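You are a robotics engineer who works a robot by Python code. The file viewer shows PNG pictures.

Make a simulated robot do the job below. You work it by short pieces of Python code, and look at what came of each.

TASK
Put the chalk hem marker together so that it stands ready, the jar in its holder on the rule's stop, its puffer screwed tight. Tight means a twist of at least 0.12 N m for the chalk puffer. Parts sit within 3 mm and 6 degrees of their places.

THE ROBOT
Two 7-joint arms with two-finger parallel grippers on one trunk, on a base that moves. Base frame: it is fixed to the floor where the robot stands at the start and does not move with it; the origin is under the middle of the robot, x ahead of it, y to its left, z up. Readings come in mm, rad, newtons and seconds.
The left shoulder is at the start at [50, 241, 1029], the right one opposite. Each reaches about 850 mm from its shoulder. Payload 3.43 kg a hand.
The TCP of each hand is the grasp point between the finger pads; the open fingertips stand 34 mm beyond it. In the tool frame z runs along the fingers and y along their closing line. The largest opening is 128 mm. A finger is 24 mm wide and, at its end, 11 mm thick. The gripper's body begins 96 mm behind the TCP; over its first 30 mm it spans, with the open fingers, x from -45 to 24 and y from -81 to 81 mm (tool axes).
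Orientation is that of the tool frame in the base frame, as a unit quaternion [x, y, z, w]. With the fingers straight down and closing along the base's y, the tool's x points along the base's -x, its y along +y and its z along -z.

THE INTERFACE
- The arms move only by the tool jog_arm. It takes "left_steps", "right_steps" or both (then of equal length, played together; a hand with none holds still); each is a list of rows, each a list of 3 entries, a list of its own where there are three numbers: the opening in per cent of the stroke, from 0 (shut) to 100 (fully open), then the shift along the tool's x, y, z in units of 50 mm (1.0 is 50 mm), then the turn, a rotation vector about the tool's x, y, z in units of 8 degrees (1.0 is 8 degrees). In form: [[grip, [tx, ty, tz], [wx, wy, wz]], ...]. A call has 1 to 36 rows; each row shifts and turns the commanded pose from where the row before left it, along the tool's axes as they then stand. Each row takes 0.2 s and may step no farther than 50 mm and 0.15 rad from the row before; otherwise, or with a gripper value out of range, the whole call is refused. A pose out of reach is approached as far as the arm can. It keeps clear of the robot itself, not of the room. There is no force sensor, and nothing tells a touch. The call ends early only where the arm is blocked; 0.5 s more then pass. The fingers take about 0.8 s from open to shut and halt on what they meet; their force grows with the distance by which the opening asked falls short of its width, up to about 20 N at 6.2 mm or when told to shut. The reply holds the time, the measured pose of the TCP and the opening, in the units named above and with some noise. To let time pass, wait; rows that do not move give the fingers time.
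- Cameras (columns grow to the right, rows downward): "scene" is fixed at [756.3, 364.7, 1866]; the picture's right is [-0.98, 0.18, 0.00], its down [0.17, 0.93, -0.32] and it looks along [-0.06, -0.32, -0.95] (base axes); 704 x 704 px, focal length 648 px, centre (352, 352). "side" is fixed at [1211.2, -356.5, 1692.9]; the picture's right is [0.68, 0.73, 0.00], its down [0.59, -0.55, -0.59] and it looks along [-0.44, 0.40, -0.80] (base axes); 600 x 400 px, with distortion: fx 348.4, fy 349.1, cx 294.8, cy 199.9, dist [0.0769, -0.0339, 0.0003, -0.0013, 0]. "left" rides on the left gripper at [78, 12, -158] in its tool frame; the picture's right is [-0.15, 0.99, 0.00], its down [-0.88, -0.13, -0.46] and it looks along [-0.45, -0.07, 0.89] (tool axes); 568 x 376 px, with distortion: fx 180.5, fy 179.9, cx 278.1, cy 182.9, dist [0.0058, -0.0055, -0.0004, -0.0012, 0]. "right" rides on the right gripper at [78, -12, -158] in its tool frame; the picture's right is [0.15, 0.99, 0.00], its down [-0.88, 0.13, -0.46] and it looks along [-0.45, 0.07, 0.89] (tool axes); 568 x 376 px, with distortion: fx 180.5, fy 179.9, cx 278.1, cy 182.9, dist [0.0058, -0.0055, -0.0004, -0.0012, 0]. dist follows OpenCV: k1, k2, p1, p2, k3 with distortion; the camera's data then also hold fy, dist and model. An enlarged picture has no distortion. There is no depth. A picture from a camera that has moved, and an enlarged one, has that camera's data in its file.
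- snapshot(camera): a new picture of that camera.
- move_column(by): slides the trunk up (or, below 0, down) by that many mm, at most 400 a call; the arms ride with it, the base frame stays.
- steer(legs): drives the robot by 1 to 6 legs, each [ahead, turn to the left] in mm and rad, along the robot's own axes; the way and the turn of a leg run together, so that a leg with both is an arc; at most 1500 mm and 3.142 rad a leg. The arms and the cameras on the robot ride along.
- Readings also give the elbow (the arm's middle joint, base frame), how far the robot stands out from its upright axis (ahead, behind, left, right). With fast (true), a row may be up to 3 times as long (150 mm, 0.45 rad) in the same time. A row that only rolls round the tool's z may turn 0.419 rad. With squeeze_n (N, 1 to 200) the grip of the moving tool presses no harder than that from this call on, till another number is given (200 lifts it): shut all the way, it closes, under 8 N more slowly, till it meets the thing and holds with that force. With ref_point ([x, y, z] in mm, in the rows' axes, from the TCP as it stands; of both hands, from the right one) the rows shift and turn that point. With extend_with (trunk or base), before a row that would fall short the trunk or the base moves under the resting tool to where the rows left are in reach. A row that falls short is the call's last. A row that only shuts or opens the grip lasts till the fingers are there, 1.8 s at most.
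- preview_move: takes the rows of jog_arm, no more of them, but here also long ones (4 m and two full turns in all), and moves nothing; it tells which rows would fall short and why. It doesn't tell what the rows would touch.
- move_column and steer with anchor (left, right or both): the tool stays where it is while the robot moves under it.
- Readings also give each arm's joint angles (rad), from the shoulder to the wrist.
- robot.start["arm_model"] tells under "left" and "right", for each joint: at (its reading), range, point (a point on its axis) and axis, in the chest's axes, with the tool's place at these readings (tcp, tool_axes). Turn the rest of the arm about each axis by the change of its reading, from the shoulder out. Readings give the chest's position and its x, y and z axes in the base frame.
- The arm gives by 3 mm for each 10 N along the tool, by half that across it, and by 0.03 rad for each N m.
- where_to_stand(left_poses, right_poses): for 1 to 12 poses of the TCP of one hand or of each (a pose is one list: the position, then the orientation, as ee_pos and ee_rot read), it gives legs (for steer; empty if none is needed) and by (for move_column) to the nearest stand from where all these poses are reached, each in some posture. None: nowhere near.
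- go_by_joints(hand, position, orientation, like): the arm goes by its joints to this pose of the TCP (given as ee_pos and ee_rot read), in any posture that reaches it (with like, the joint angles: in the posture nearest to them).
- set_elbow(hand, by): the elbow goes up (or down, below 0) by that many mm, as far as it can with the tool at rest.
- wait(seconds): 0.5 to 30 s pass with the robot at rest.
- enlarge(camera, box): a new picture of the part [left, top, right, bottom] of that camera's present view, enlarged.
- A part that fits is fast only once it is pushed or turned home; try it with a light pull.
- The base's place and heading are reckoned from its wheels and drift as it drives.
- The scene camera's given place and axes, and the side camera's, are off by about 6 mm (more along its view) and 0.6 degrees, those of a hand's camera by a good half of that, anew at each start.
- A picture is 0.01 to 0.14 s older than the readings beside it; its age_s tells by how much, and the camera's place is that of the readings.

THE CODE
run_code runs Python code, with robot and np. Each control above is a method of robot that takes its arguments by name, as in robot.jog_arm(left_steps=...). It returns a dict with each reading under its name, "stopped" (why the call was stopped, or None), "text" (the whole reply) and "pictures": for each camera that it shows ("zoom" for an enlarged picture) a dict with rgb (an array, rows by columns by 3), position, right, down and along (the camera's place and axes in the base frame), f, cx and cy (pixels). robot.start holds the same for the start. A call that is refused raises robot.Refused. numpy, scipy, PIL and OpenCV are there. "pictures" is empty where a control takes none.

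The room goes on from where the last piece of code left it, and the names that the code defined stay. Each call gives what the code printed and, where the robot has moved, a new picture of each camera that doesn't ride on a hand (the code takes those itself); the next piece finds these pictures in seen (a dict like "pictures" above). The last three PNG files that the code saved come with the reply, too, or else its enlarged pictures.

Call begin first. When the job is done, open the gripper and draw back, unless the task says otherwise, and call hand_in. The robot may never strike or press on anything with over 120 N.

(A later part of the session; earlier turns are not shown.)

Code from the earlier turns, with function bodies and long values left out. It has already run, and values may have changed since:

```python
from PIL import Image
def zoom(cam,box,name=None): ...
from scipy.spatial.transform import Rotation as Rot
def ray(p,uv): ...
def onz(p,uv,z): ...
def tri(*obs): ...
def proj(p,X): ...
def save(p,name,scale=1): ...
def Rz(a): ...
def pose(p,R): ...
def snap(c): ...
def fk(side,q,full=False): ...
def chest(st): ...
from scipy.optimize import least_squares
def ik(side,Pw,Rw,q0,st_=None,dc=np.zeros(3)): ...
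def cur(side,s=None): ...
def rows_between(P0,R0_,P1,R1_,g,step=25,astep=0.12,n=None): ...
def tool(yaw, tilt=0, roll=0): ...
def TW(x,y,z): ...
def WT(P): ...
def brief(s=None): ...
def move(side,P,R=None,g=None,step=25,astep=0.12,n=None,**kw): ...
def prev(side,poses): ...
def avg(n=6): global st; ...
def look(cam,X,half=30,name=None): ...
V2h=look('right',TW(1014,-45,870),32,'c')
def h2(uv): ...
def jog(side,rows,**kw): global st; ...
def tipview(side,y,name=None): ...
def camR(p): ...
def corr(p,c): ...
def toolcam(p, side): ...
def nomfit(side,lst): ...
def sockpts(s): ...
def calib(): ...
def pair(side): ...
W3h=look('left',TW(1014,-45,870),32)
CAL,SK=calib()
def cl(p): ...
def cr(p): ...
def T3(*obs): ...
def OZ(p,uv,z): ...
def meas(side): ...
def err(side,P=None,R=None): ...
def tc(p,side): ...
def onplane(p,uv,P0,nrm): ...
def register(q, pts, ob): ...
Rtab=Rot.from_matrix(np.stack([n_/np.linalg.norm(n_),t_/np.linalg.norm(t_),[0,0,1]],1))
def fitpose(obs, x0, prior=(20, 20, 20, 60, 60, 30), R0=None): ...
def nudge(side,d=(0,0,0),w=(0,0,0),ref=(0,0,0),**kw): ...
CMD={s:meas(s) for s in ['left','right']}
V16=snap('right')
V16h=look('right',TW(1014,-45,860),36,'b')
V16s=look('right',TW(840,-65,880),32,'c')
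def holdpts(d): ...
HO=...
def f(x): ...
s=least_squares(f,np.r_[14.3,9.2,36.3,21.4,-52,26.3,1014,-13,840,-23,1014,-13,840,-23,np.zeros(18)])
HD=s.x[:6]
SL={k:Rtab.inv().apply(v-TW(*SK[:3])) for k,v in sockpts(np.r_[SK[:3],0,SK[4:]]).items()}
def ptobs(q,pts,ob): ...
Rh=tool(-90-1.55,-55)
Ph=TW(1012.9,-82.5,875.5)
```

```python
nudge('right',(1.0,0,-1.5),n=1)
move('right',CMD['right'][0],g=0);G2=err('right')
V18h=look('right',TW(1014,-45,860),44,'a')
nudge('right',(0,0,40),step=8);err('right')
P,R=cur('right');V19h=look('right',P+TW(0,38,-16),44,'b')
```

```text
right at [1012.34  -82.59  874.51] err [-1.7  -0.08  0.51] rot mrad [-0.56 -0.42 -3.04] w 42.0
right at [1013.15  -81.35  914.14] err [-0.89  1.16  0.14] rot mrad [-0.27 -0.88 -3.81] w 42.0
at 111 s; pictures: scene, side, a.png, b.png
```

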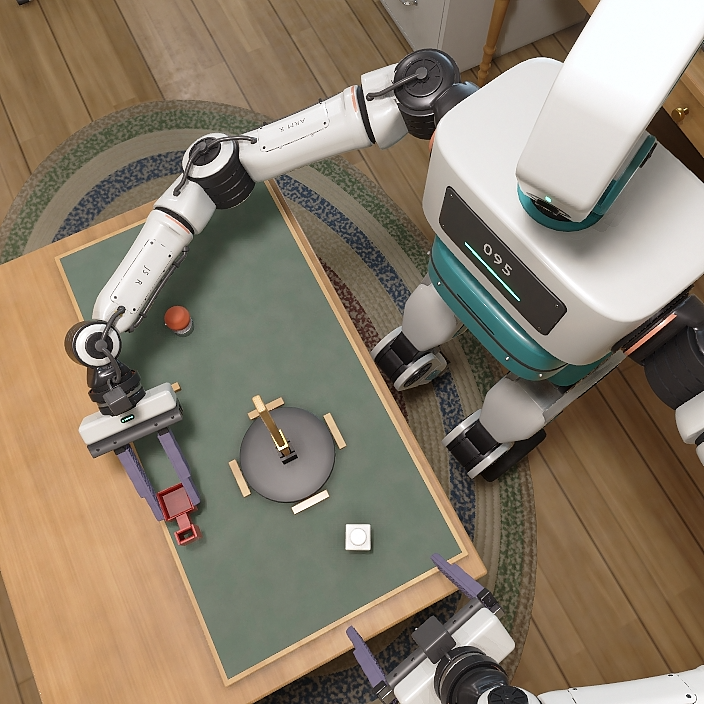

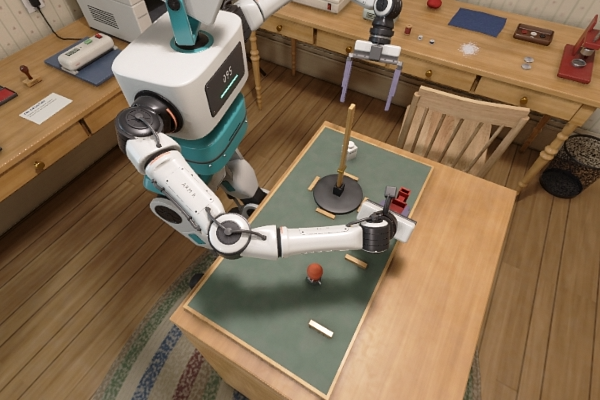

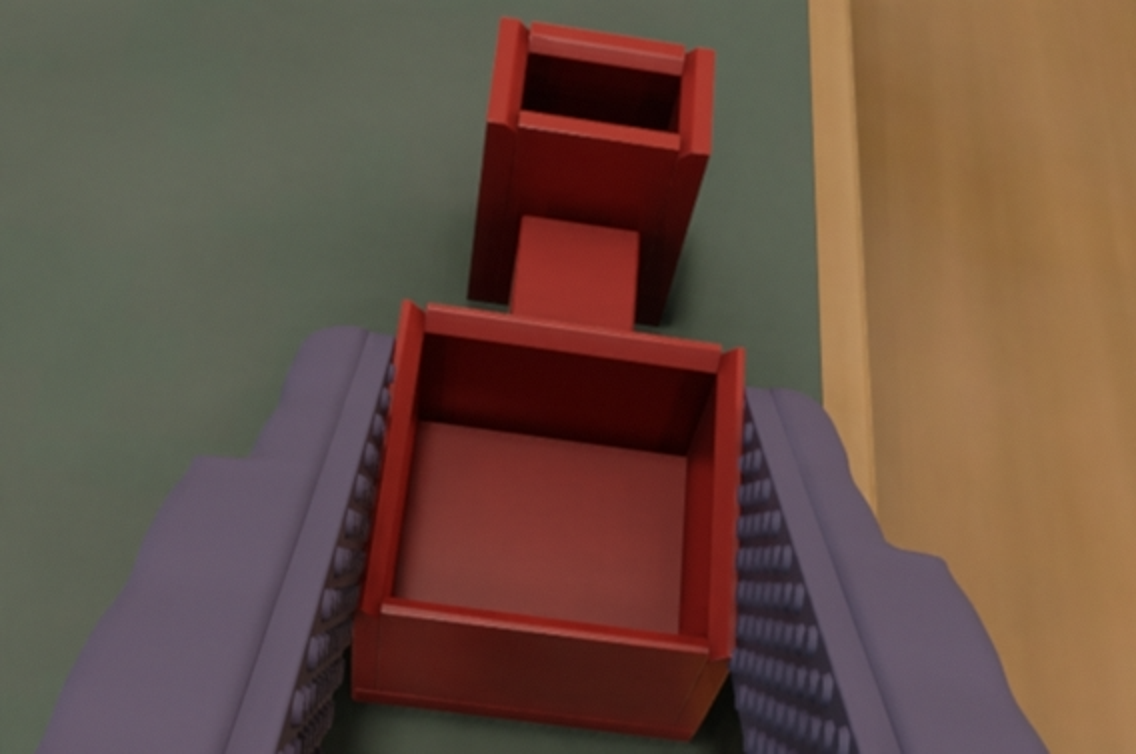

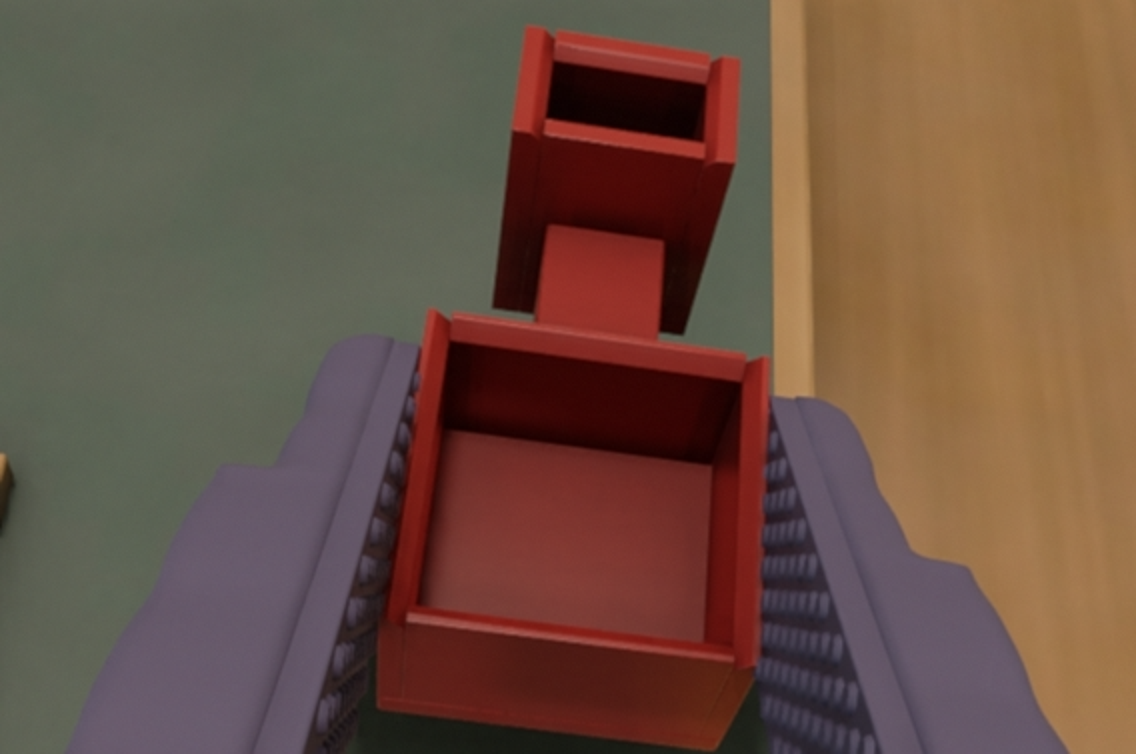

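```python
def fittool(q,pts,ob,P0,R0,wr=(3,8,3)):
    def f(x):
        R=Rot.from_rotvec(x[3:]/1000)*R0
        return np.r_[np.concatenate([(proj(q,x[:3]+R.apply(pts[n]))[0]-h2(uv))/0.7 for n,uv in ob.items()]),x[3:]/np.array(wr)]
    s=least_squares(f,np.r_[P0,0,0,0]);print('tool fit',s.x,'rms',np.sqrt(np.mean(s.fun[:-3]**2))*.7);return s.x[:3],Rot.from_rotvec(s.x[3:]/1000)*R0
HD2=HD*43/42.44;HP=holdpts(HD2)
RHt0=tool(-90,-55).inv()*Rtab
hT,RHt=fittool(tc(V19h,'right'),HP,dict(sLf=(526,25),sRf=(741,60),sLn=(512,129),sRn=(736,165),sLn0=(492,307),sRn0=(685,334),cLf=(429,309),cRf=(771,358),cRn=(756,667),cLn0=(377,708),cRn0=(715,750)),[10,0,75],RHt0,wr=(8,8,8))
print(G2[1].inv().apply(TW(1014.4,-14.4,841.5)-G2[0]))
Rh2=Rtab*Rz(-90+0.3)*RHt.inv()
print((Rh2*tool(-180,-55).inv()).as_rotvec())
Ptop=TW(840.4,-64.8,1173)
Pa=Ptop+[0,0,25]-Rh2.apply(hT);print(WT(Pa))
prev('right',[(TW(980,-200,1050),Rh),(TW(880,-230,1180),tool(-135,-55)),(TW(772,-190,1245),Rh2),(Pa+[0,0,10],Rh2),(Pa+[0,0,-235],Rh2)])
```

```text
tool fit [12.8  -0.07 76.34 -2.21  4.09  0.21] rms 0.41694326473060994
[12.13  0.06 74.81]
[-0.    0.    0.01]
[ 770.78  -65.34 1231.59]
20 right hand would fall short: row 14, 15, 16, 17, 18, 19, 20 (row 14: the arm would meet the robot's body; short by 16.0 mm and 0.0 rad; another posture of the arm reaches the last pose; with extend_with the robot looks for a place from which the rows are in reach)
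at 111 s; pictures: scene, side
```

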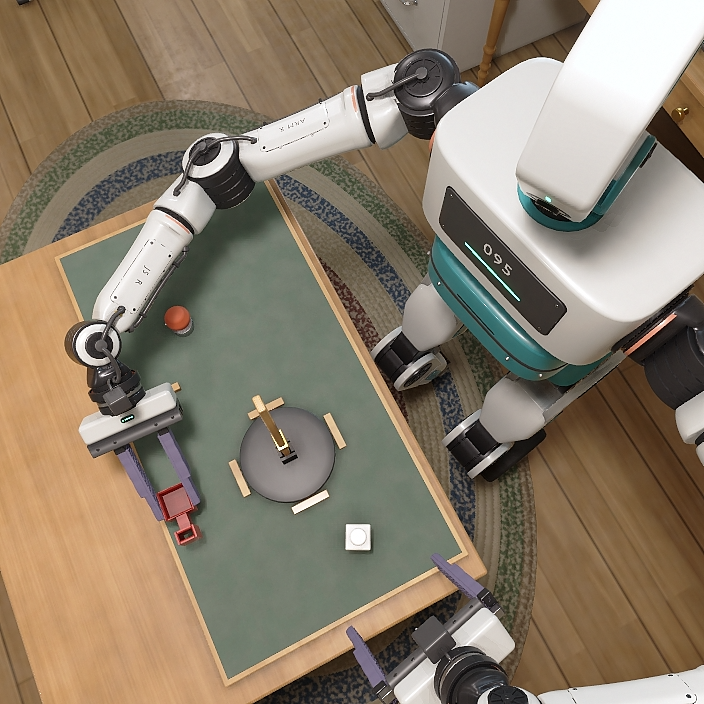

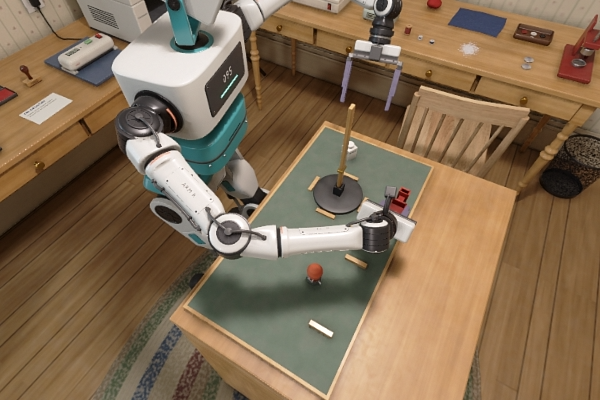

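```python
move('right',TW(1000,-130,1040),Rh)
st=robot.steer(legs=[[0,float(np.radians(-11.8))],[-85,0]]);print(st['text'])
CMD={s:meas(s) for s in ['left','right']};brief();print(WT(st['chest position']))
prev('right',[(TW(860,-250,1180),tool(-135,-55)),(TW(772,-190,1245),Rh2),(Pa+[0,0,10],Rh2),(Pa+[0,0,-235],Rh2)])
prev('left',[(TW(800,130,1200),tool(-90,60)),(TW(835,70,1190),tool(-90,70))])
```

```text
clock: 115.0
left_ee_pos: [698.0, 326.6, 1010.5]
left_ee_rot: [0.576, 0.776, -0.152, 0.207]
left_gripper_width: 128.1
left_joint angles: [1.972, 1.051, -1.911, 1.625, 2.22, -1.309, -1.08]
left_elbow: [370.3, 494.7, 1210.8]
right_ee_pos: [935.9, 10.5, 1041.1]
right_ee_rot: [0.608, 0.646, 0.317, -0.335]
right_gripper_width: 42.0
right_joint angles: [1.412, 0.681, -1.185, 1.178, -1.037, 1.182, -0.972]
right_elbow: [716.2, -361.7, 1117.0]
trunk travel left (down, up): [-322.0, 79.0]
robot x, y, heading: [308.8, -44.8, 0.286]
stands out: [666.0, 280.0, 568.0, 491.0]
chest position: [308.6, -44.5, 1149.0]
chest axes: [[0.9596, 0.2815, 0.0001], [-0.2815, 0.9596, 0.0], [-0.0001, 0.0, 1.0]]
left [ 762.18  114.15 1010.5 ] w 128.1 q [1.972, 1.051, -1.911, 1.625, 2.22, -1.309, -1.08]
right [ 900.15 -256.67 1041.1 ] w 42.0 q [1.412, 0.681, -1.185, 1.178, -1.037, 1.182, -0.972]
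[ 283.14 -130.61 1149.  ]
15 every row is in reach
6 every row is in reach
at 115 s; pictures: scene, side
```

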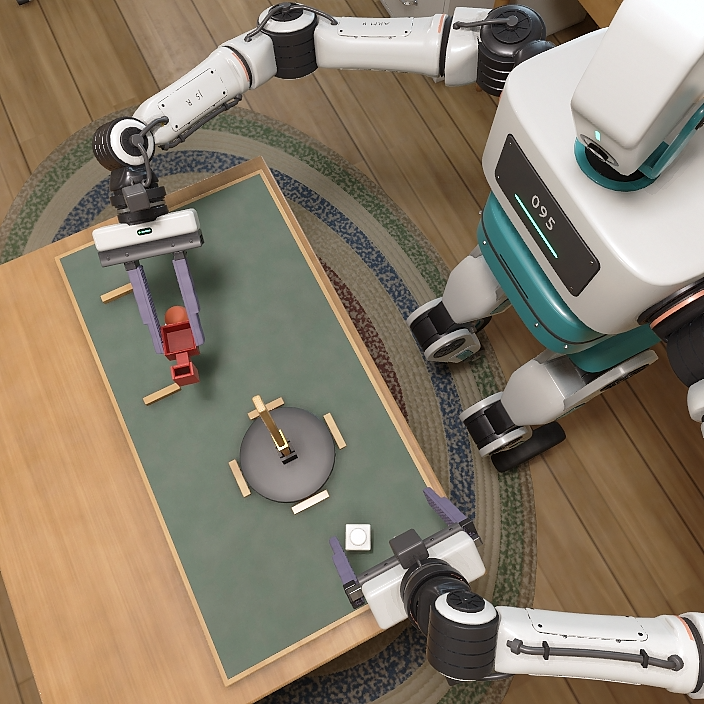

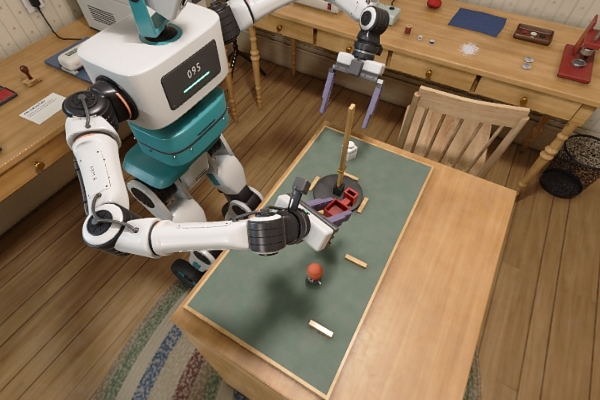

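```python
move('right',TW(860,-250,1180),tool(-135,-55))
move('right',TW(772,-190,1250),Rh2)
move('right',Pa+[0,0,12],Rh2);err('right')
move('left',TW(810,130,1150),tool(-90,55),g=70)
move('left',TW(835,58,1160),tool(-90,70));err('left');brief()
W20=snap('left');save(W20,'c',2)
V20a=look('right',Ptop+[0,0,30],44,'a');W20a=look('left',Ptop+[0,0,20],32,'b')
```

```text
right at [ 771.3   -66.91 1242.63] err [ 0.52 -1.57 -0.95] rot mrad [-4.06 -0.1  -4.95] w 42.0
left at [ 835.53   58.86 1161.93] err [0.41 0.85 1.93] rot mrad [ 0.77  1.19 -3.56] w 90.1
left [ 835.76   58.78 1161.9 ] w 90.1 q [1.583, 0.853, -1.258, 1.117, 2.595, -1.454, -1.21]
right [ 771.03  -65.95 1242.  ] w 42.0 q [2.218, 0.038, -1.463, 1.597, -1.878, 1.663, 1.522]
at 123 s; pictures: scene, side, c.png, a.png, b.png
```

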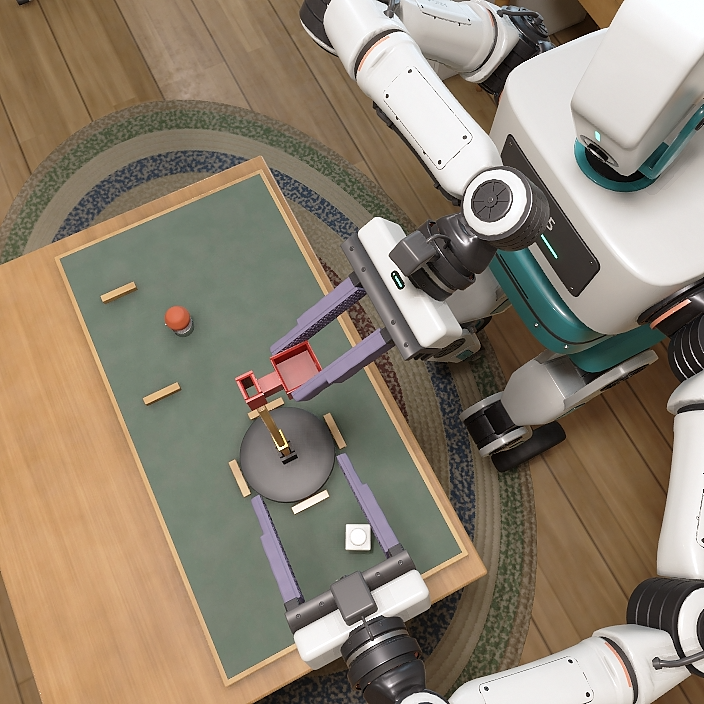

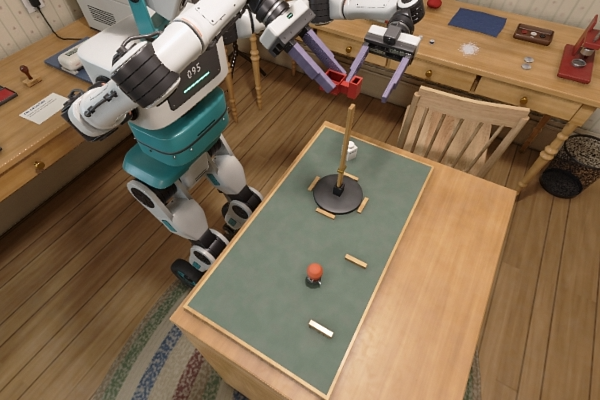

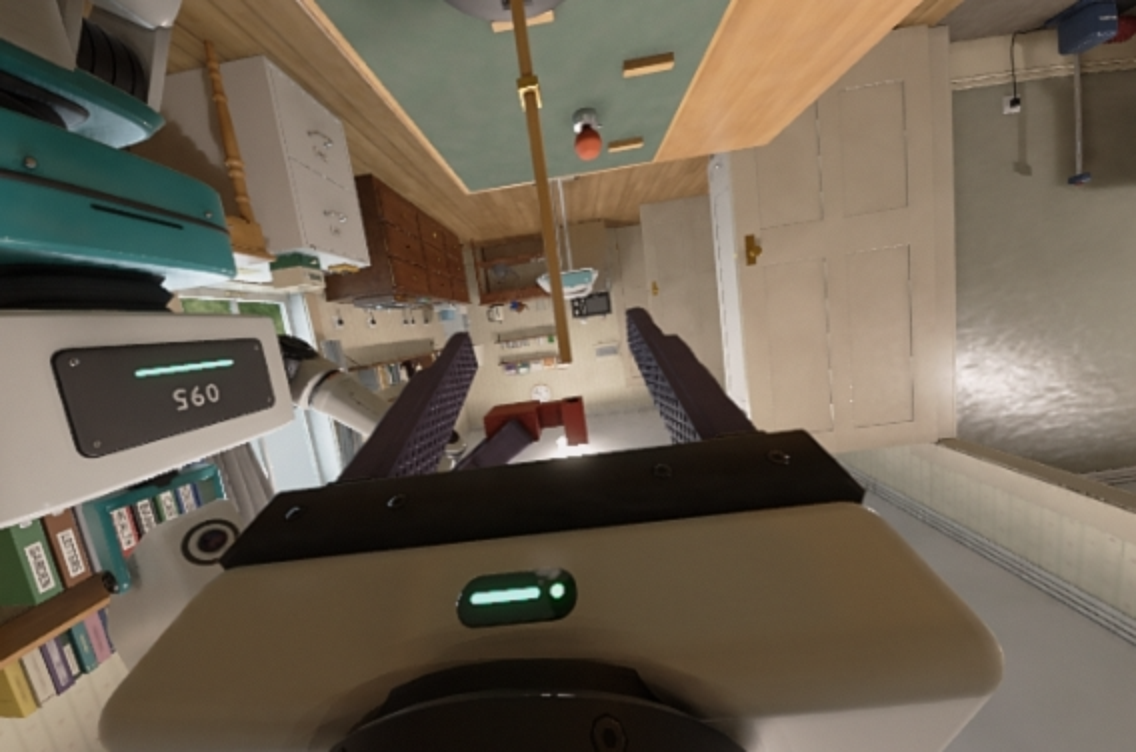

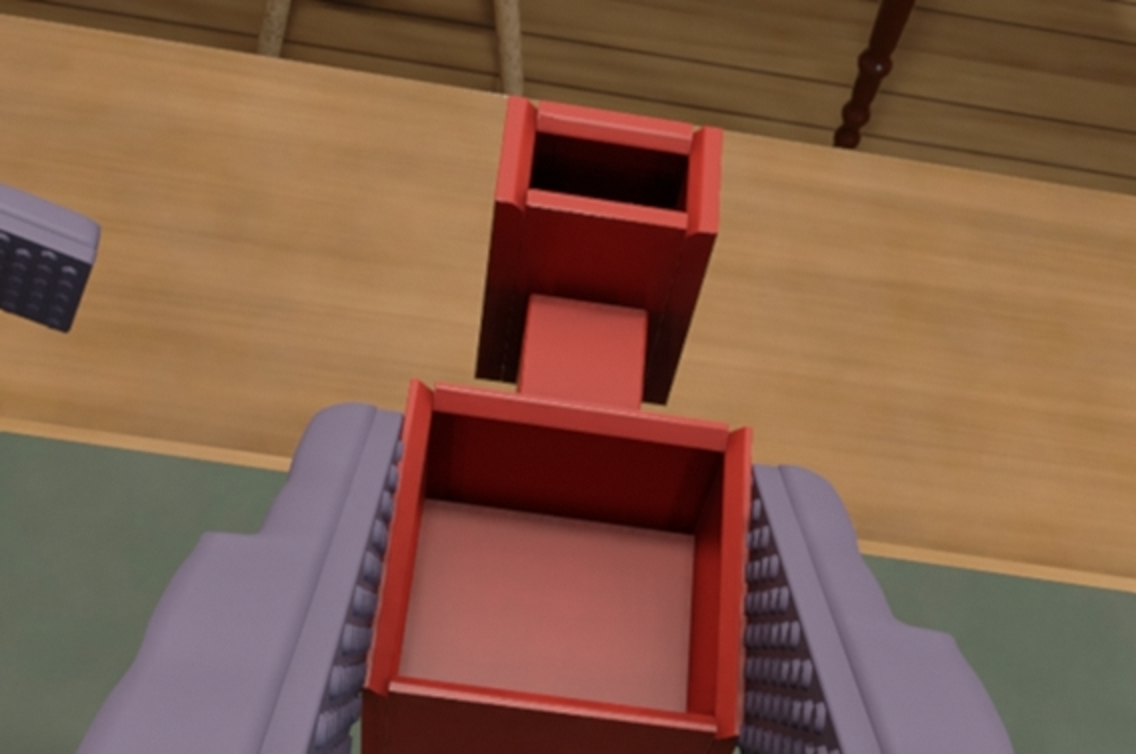

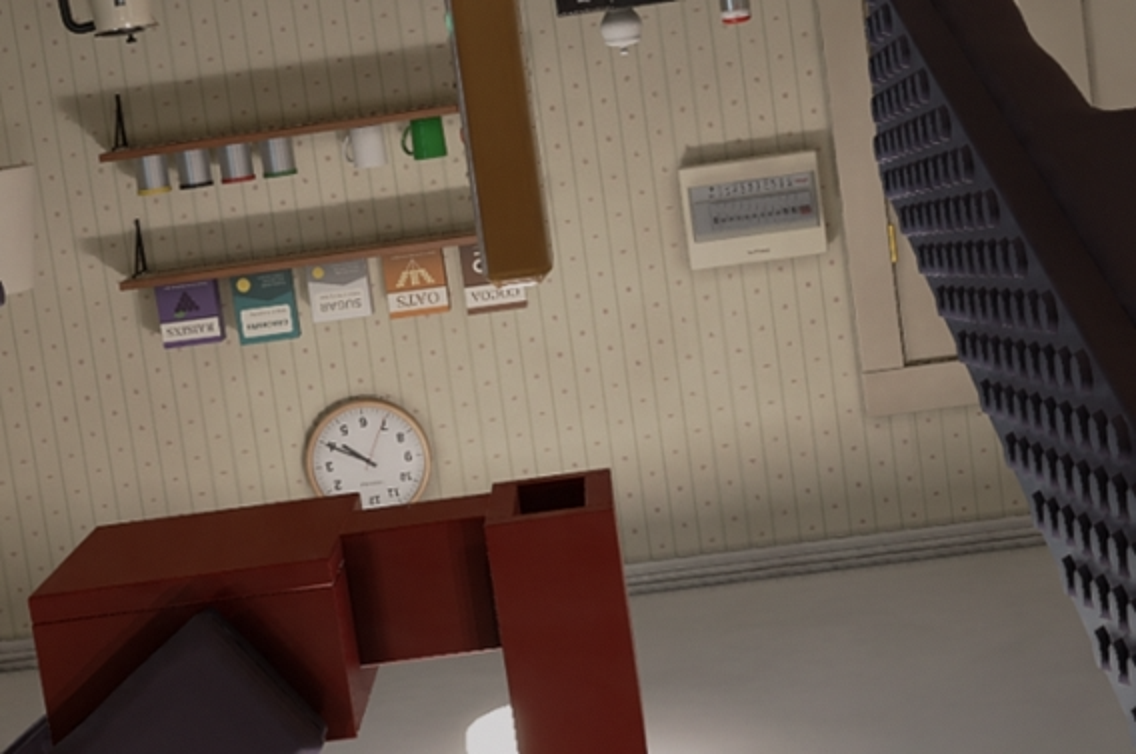

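```python
nudge('right',(0,1.0,-26),step=8);err('right')
W21a=look('left',Ptop+[0,0,10],32,'a')
S21=look('scene',Ptop+[0,0,15],58,'b')
D21=look('side',Ptop+[0,0,10],33,'c')
V21=snap('right')
```

```text
right at [ 771.78  -64.23 1216.42] err [ 1.    0.11 -1.16] rot mrad [-2.62 -0.64 -3.06] w 42.0
at 125 s; pictures: scene, side, a.png, b.png, c.png
```

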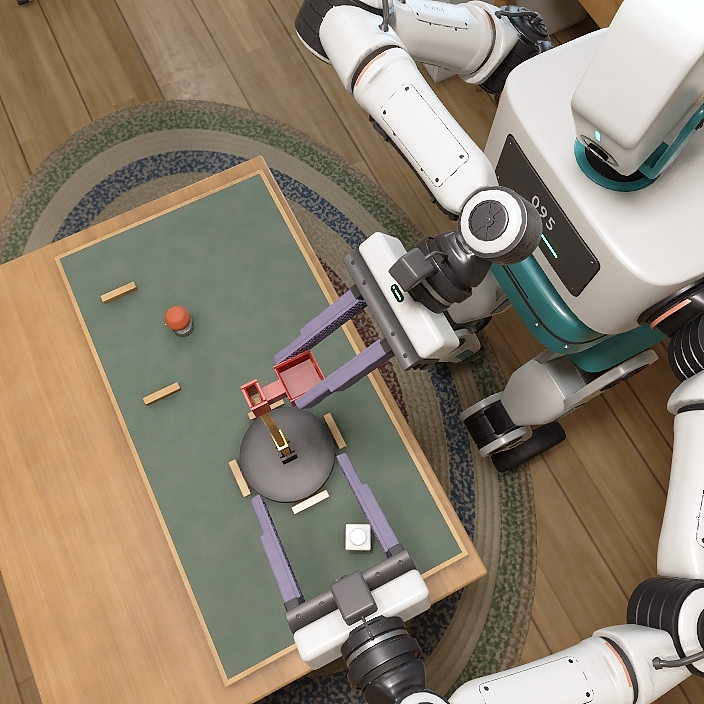

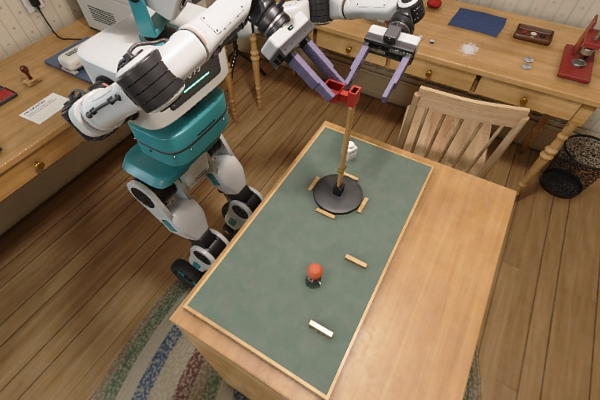

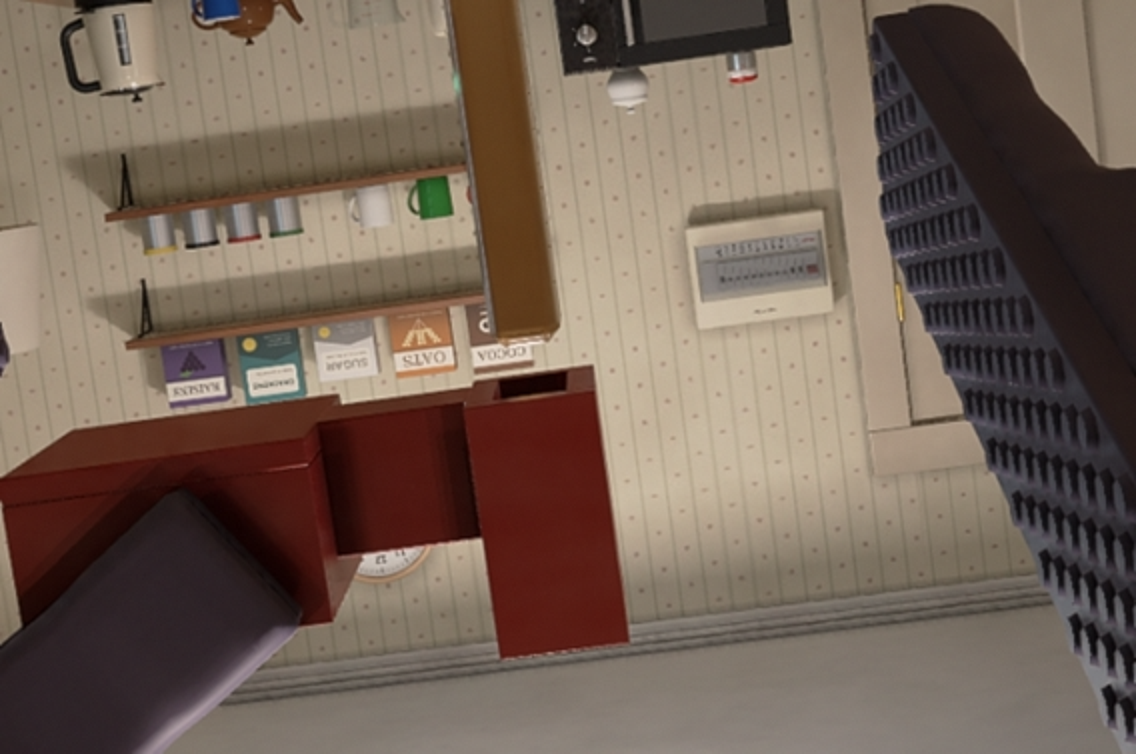

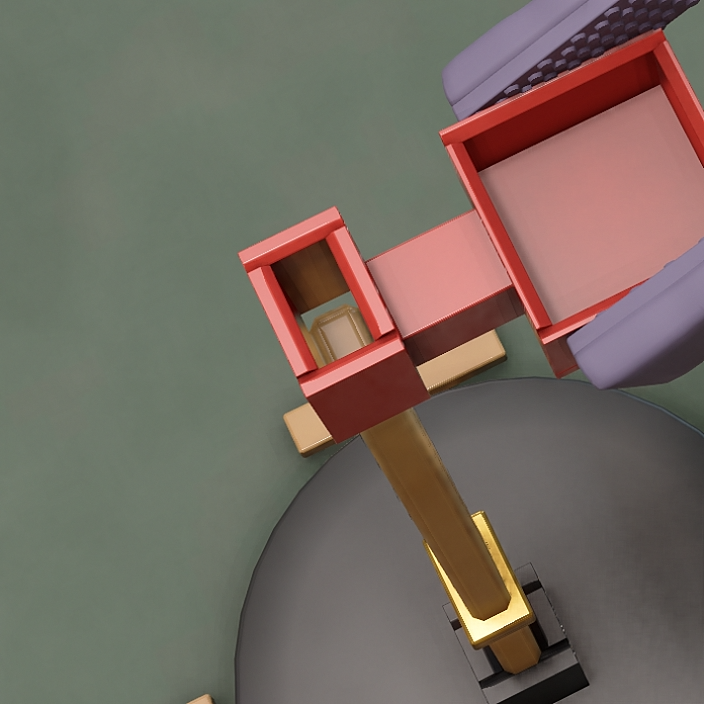

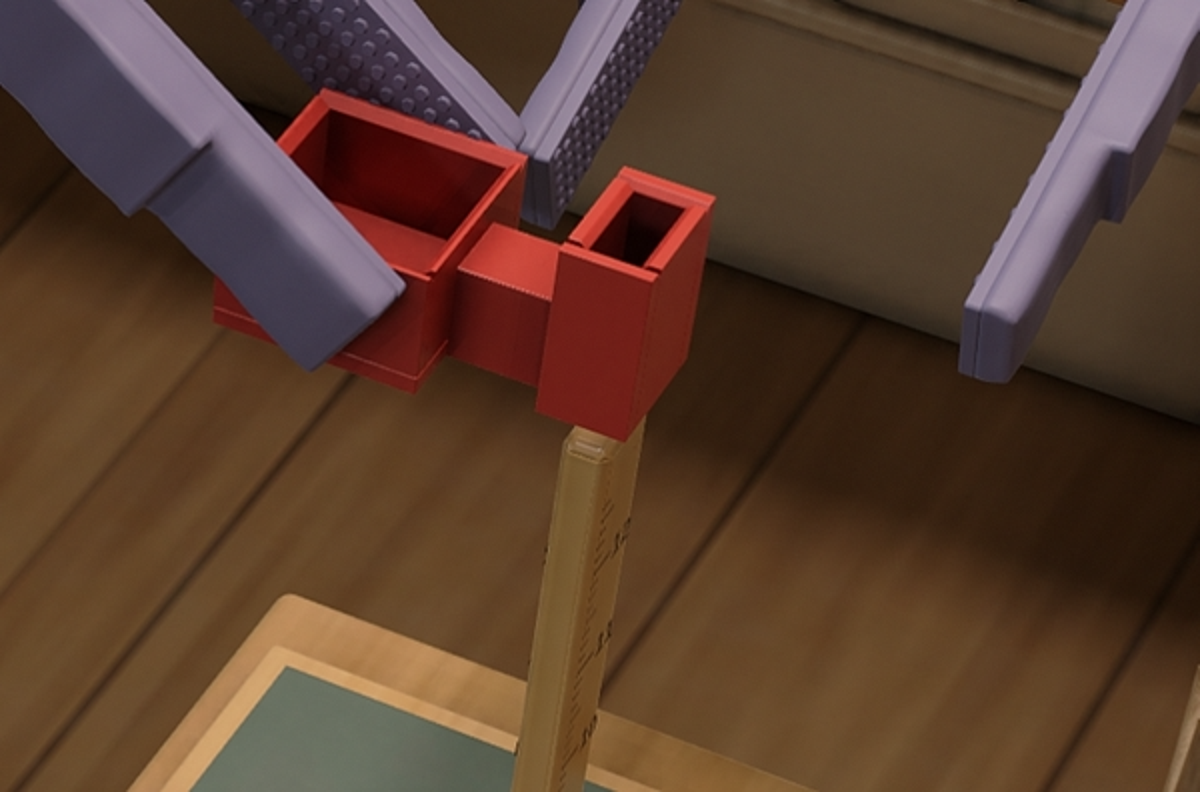

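```python
from PIL import ImageDraw
def crop(p,box,k,name,overlay=None):
    im=Image.fromarray(p['rgb']).crop(box).resize(((box[2]-box[0])*k,(box[3]-box[1])*k),Image.BICUBIC)
    if overlay:
        dr=ImageDraw.Draw(im)
        for q,pts,col in overlay:
            uv=(proj(q,pts)+0.5-np.array(box[:2]))*k
            dr.line([tuple(u) for u in uv],fill=col,width=1)
    im.save(name+'.png')
Pm,Rm=meas('right');Hc=Pm+Rm.apply(hT);Hr=Rm*RHt;print(WT(Hc),(Rtab.inv()*Hr*Rz(90)).as_rotvec()*1000)
HW={k:Hc+Hr.apply(v) for k,v in HP.items()}
def x2(d): return {k:tuple(np.array(v)*2+0.5) for k,v in d.items()}
def register(q,pts,ob,sp=1.0,sr=2.5):
    def f(x):
        qq=corr(q,x);return np.r_[np.concatenate([(proj(qq,pts[n])[0]-h2(uv))/0.7 for n,uv in ob.items()]),x[:3]/sp,x[3:]/sr]
    s=least_squares(f,np.zeros(6));print('reg',s.x,'rms',np.sqrt(np.mean(s.fun[:-6]**2))*0.7);return corr(q,s.x)
qs=register(S21,HW,x2(dict(sRf=(238,254),sRn=(336,207),sLn=(399,337),sLf=(300,386),sLf0=(336,443),sLn0=(431,397),cRf=(441,131),cRn=(663,29),cLf=(543,346),cLf0=(559,377))),8,10)
qd=register(D21,HW,dict(sRn=(560,250),sRf=(654,281),sLf=(716,197),sLn=(624,166),sRn0=(536,410),sRf0=(623,442),sLf0=(686,359),cLn=(323,89),cLf=(528,155),cRf=(428,282),cRf0=(413,393),cRn0=(214,321)),8,10)
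ql=register(cl(W21a),HW,dict(sLn0=(466,406),sLf0=(595,391),sLn=(500,659),sLf=(630,642),sRn0=(474,382),sRf0=(592,365),cLf0=(305,436),cRf0=(339,395),cRn0=(75,429),cLf=(331,622)),2,4)
def rulewire(c):
    c=np.array(c,float)
    def rect(a,b,z): return [TW(*(c+[i*a,j*b,z])) for i,j in [(-1,-1),(-1,1),(1,1),(1,-1),(-1,-1)]]
    return [rect(5,10,-2),rect(3,8,0)]+[[TW(*(c+[i*5,j*10,-2])),TW(*(c+[i*5,j*10,-60]))] for i in (-1,1) for j in (-1,1)]
c0=np.r_[WT(Hc)[:2],1176]
crop(S21,(280,270,440,470),4,'a');crop(D21,(250,180,350,280),8,'b');crop(W21a,(220,120,310,210),8,'c')
```

```text
[ 841.54  -64.   1182.88] [-2.63 -0.64  2.18]
reg [ 24.63  17.41  -3.78  21.54 -33.4   -1.68] rms 3.0321058041865654
reg [-7.55  0.12 -2.84 -1.79  5.99  4.56] rms 0.5413183928025722
reg [ 2.25 -0.07 -0.84  2.63 -2.02  0.57] rms 0.737942201830279
at 125 s; pictures: a.png, b.png, c.png
```

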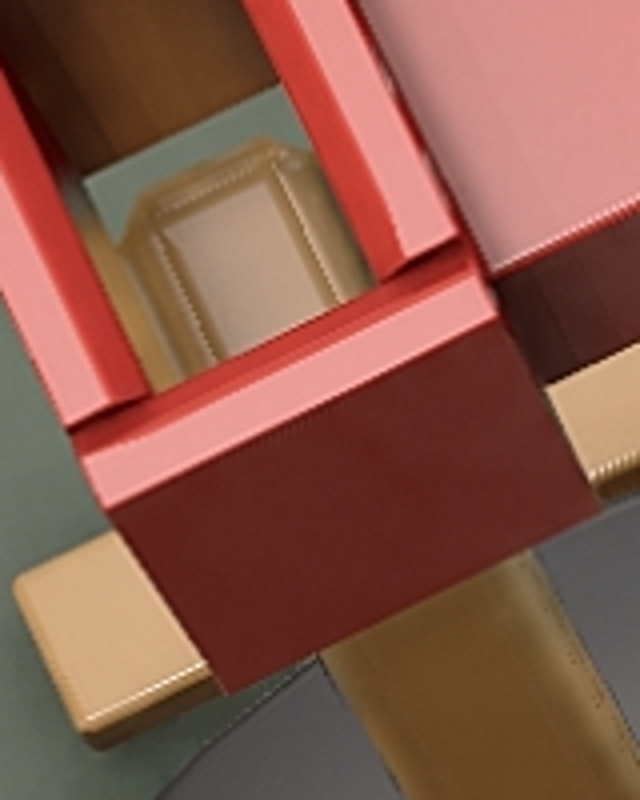

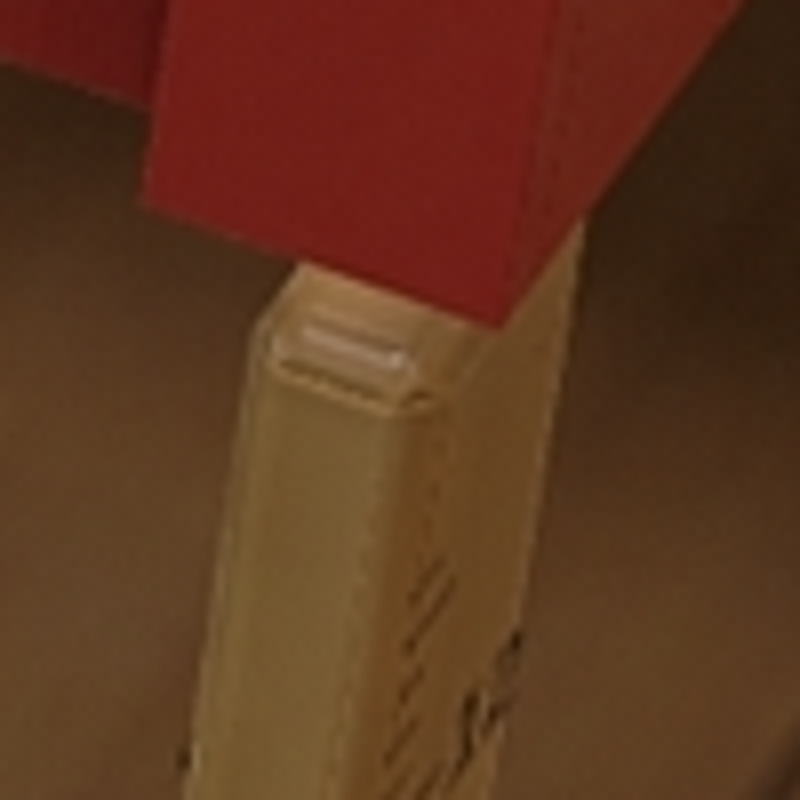

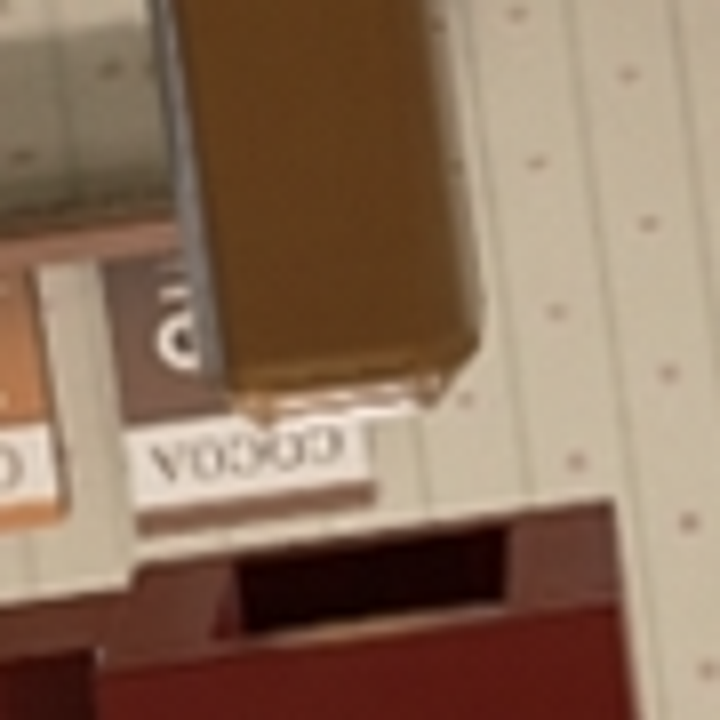

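```python
qs=register(S21,HW,x2(dict(sRf=(238,254),sRn=(336,207),sLn=(404,349.5),sLf=(307,397.5),sLf0=(336.5,443),sLn0=(430,398),cRf=(441,131),cRn=(663,29),cLf0=(559,377))),8,10)
def uc(box,k,uvs): return [tuple(((np.array(uv)+0.5)/k+np.array(box[:2]))*2-0.5) for uv in uvs]
bs,bd,bl=(280,270),(250,180),(220,120)
obs=[(qs,(-3,-10,-2),(3,-10,-2),uc(bs,4,[(145,192),(258,139)])),
(qs,(5,9,-30),(5,9,-90),uc(bs,4,[(322,655),(398,798)])),(qs,(-5,9,-30),(-5,9,-90),uc(bs,4,[(536,552),(636,735)])),
(qd,(-4.7,-9.6,-5),(-4.7,-9.6,-40),uc(bd,8,[(250,335),(183,798)])),(qd,(4.7,9.6,-5),(4.7,9.6,-40),uc(bd,8,[(587,220),(495,798)])),(qd,(-3,-10,-2),(3,-10,-2),uc(bd,8,[(280,388),(398,415)])),
(ql,(-5,9,-5),(-5,9,-40),uc(bl,8,[(150,0),(198,370)])+[(446,0)]),(ql,(5,9,-5),(5,9,-40),uc(bl,8,[(443,0),(484,325)])+[(520,0)]),(ql,(-3,10,-2),(3,10,-2),uc(bl,8,[(240,380),(440,358)]))]
x=fitpose(obs,[840,-65,1175,0,0,3],prior=(20,20,20,6,6,5))
print(x[:3]-WT(Hc))
```

```text
reg [  5.8   -5.39  -0.31 -11.59  -7.26  -1.03] rms 1.0184246693570538
pose [ 841.84  -65.18 1175.61    6.91   -5.29    5.2 ] sd [0.1  0.1  0.13 5.33 2.59 4.68] 
res [-0.03 -0.34  0.91  3.51 -3.51 -3.37 -0.31 -0.4   0.14 -0.31  1.8   0.08  0.02 -0.26  0.73  0.75  0.52  1.34  0.41  0.88]
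[ 0.3  -1.18 -7.27]
at 125 s; pictures: none, as the robot has not moved
```

```python
nudge('right',(0.3,-1.1,-3),n=2);err('right')
W22a=look('left',Ptop+[0,0,10],32)
for dz in [3,3,3,4,6]:
    nudge('right',(0,0,-dz),n=2);err('right')
W22b=look('left',Ptop+[0,0,10],32,'a')
D22=look('side',Ptop+[0,0,0],33,'c')
```

```text
right at [ 771.34  -66.23 1214.11] err [ 0.26 -0.79 -0.48] rot mrad [-3.5  -0.33 -3.02] w 42.0
right at [ 771.52  -65.51 1211.66] err [ 0.44 -0.06  0.07] rot mrad [-2.   -0.55 -2.89] w 42.0
right at [ 772.35  -65.18 1207.04] err [ 1.27  0.27 -1.55] rot mrad [-2.95 -0.3  -3.37] w 42.0
right at [ 771.79  -65.65 1204.73] err [ 0.71 -0.21 -0.86] rot mrad [-2.19 -0.14 -3.05] w 42.0
right at [ 771.29  -66.02 1200.46] err [ 0.21 -0.57 -1.12] rot mrad [-2.98  0.89 -2.6 ] w 42.0
right at [ 771.21  -65.37 1194.44] err [ 0.13  0.07 -1.15] rot mrad [-3.67  0.54 -3.04] w 42.0
at 129 s; pictures: scene, side, a.png, c.png
```

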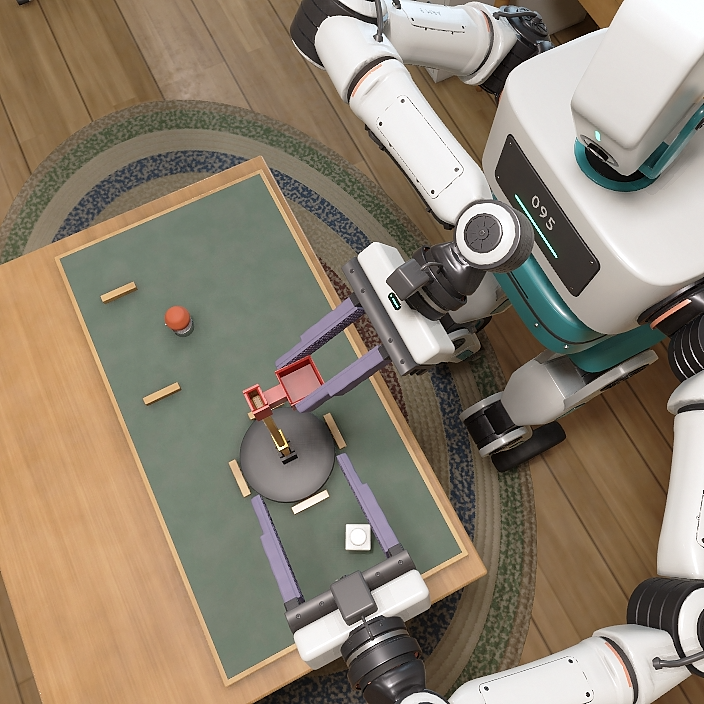

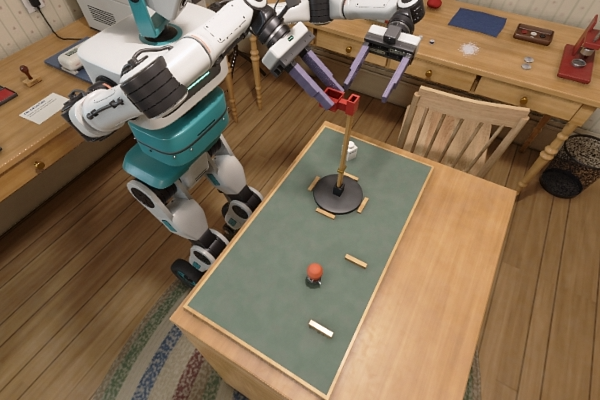

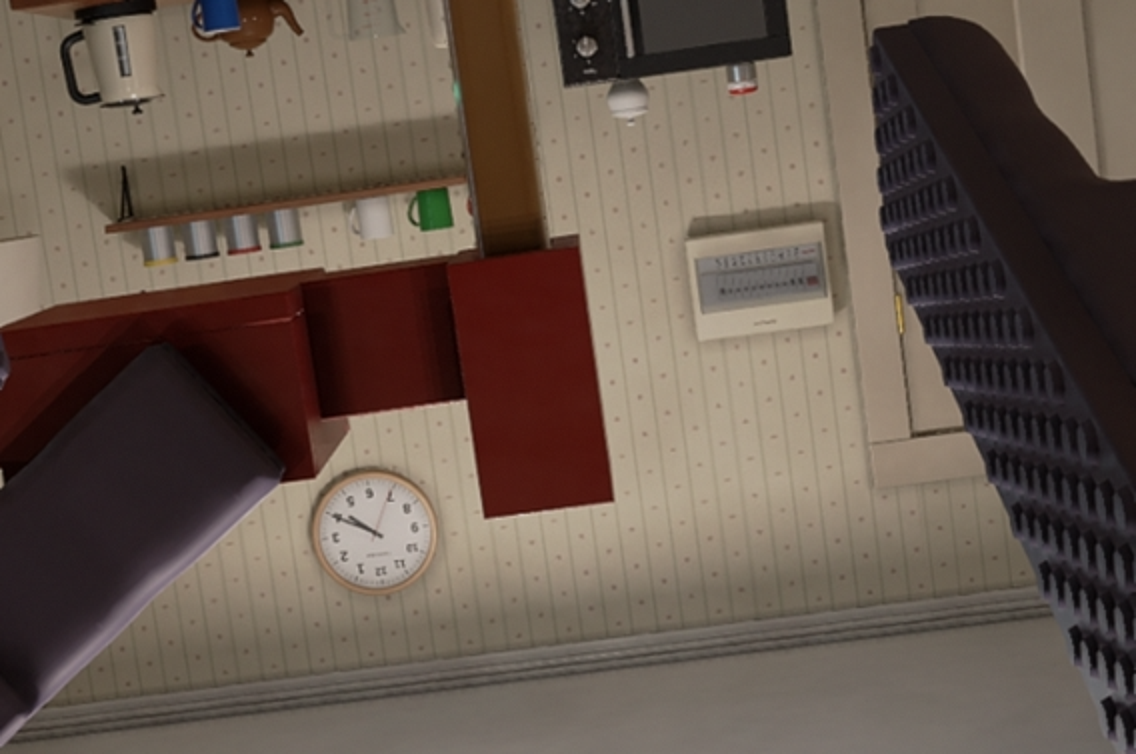

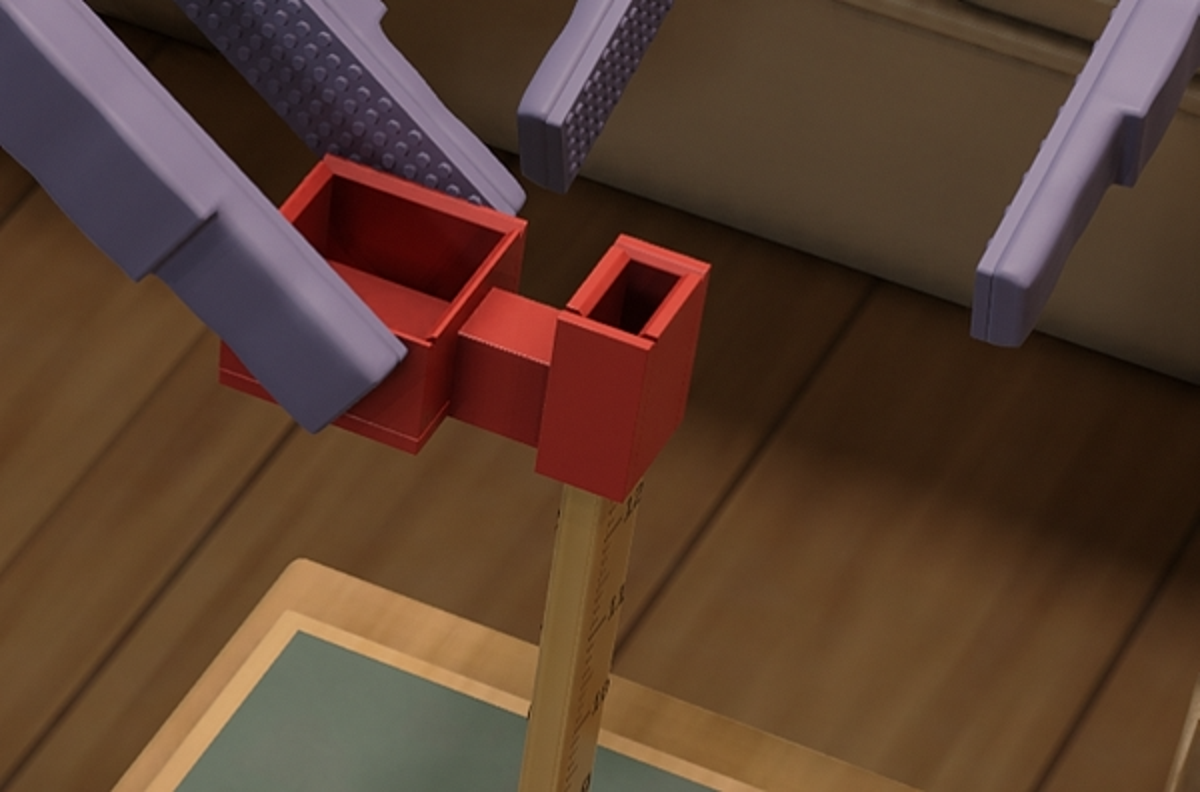

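```python
move('left',TW(835,85,1100),tool(-90,62))
move('left',TW(835,70,1000),tool(-90,55))
W23=look('left',TW(840,-65,930),50,'a')
for dz in [12,15,20,20,25,25,25,25]:
    nudge('right',(0,0,-dz),step=6);Pm,Rm=err('right')
    if Pm[2]-CMD['right'][0][2]>2: print('drag');break
W23b=look('left',TW(830,-65,985),40,'b')
```

```text
right at [ 771.86  -66.84 1182.83] err [ 0.78 -1.4  -0.76] rot mrad [-1.48  0.36 -2.14] w 42.0
right at [ 771.29  -66.29 1167.7 ] err [ 0.21 -0.84 -0.88] rot mrad [-1.98  0.08 -2.74] w 41.7
right at [ 772.89  -65.4  1147.86] err [ 1.81  0.04 -0.73] rot mrad [-2.74  0.12 -3.12] w 41.7
right at [ 771.79  -65.84 1127.  ] err [ 0.71 -0.39 -1.59] rot mrad [-3.42  0.85 -3.58] w 41.7
right at [ 772.45  -65.26 1103.39] err [ 1.37  0.18 -0.19] rot mrad [-2.17 -0.35 -2.47] w 41.7
right at [ 772.44  -65.13 1076.49] err [ 1.36  0.31 -2.1 ] rot mrad [-2.28  0.32 -2.24] w 41.7
right at [ 773.26  -64.8  1051.65] err [ 2.18  0.65 -1.94] rot mrad [-2.53  0.2  -3.01] w 41.7
right at [ 771.48  -65.31 1028.22] err [ 0.4   0.13 -0.36] rot mrad [-2.23  1.87 -3.09] w 41.7
at 141 s; pictures: scene, side, a.png, b.png
```

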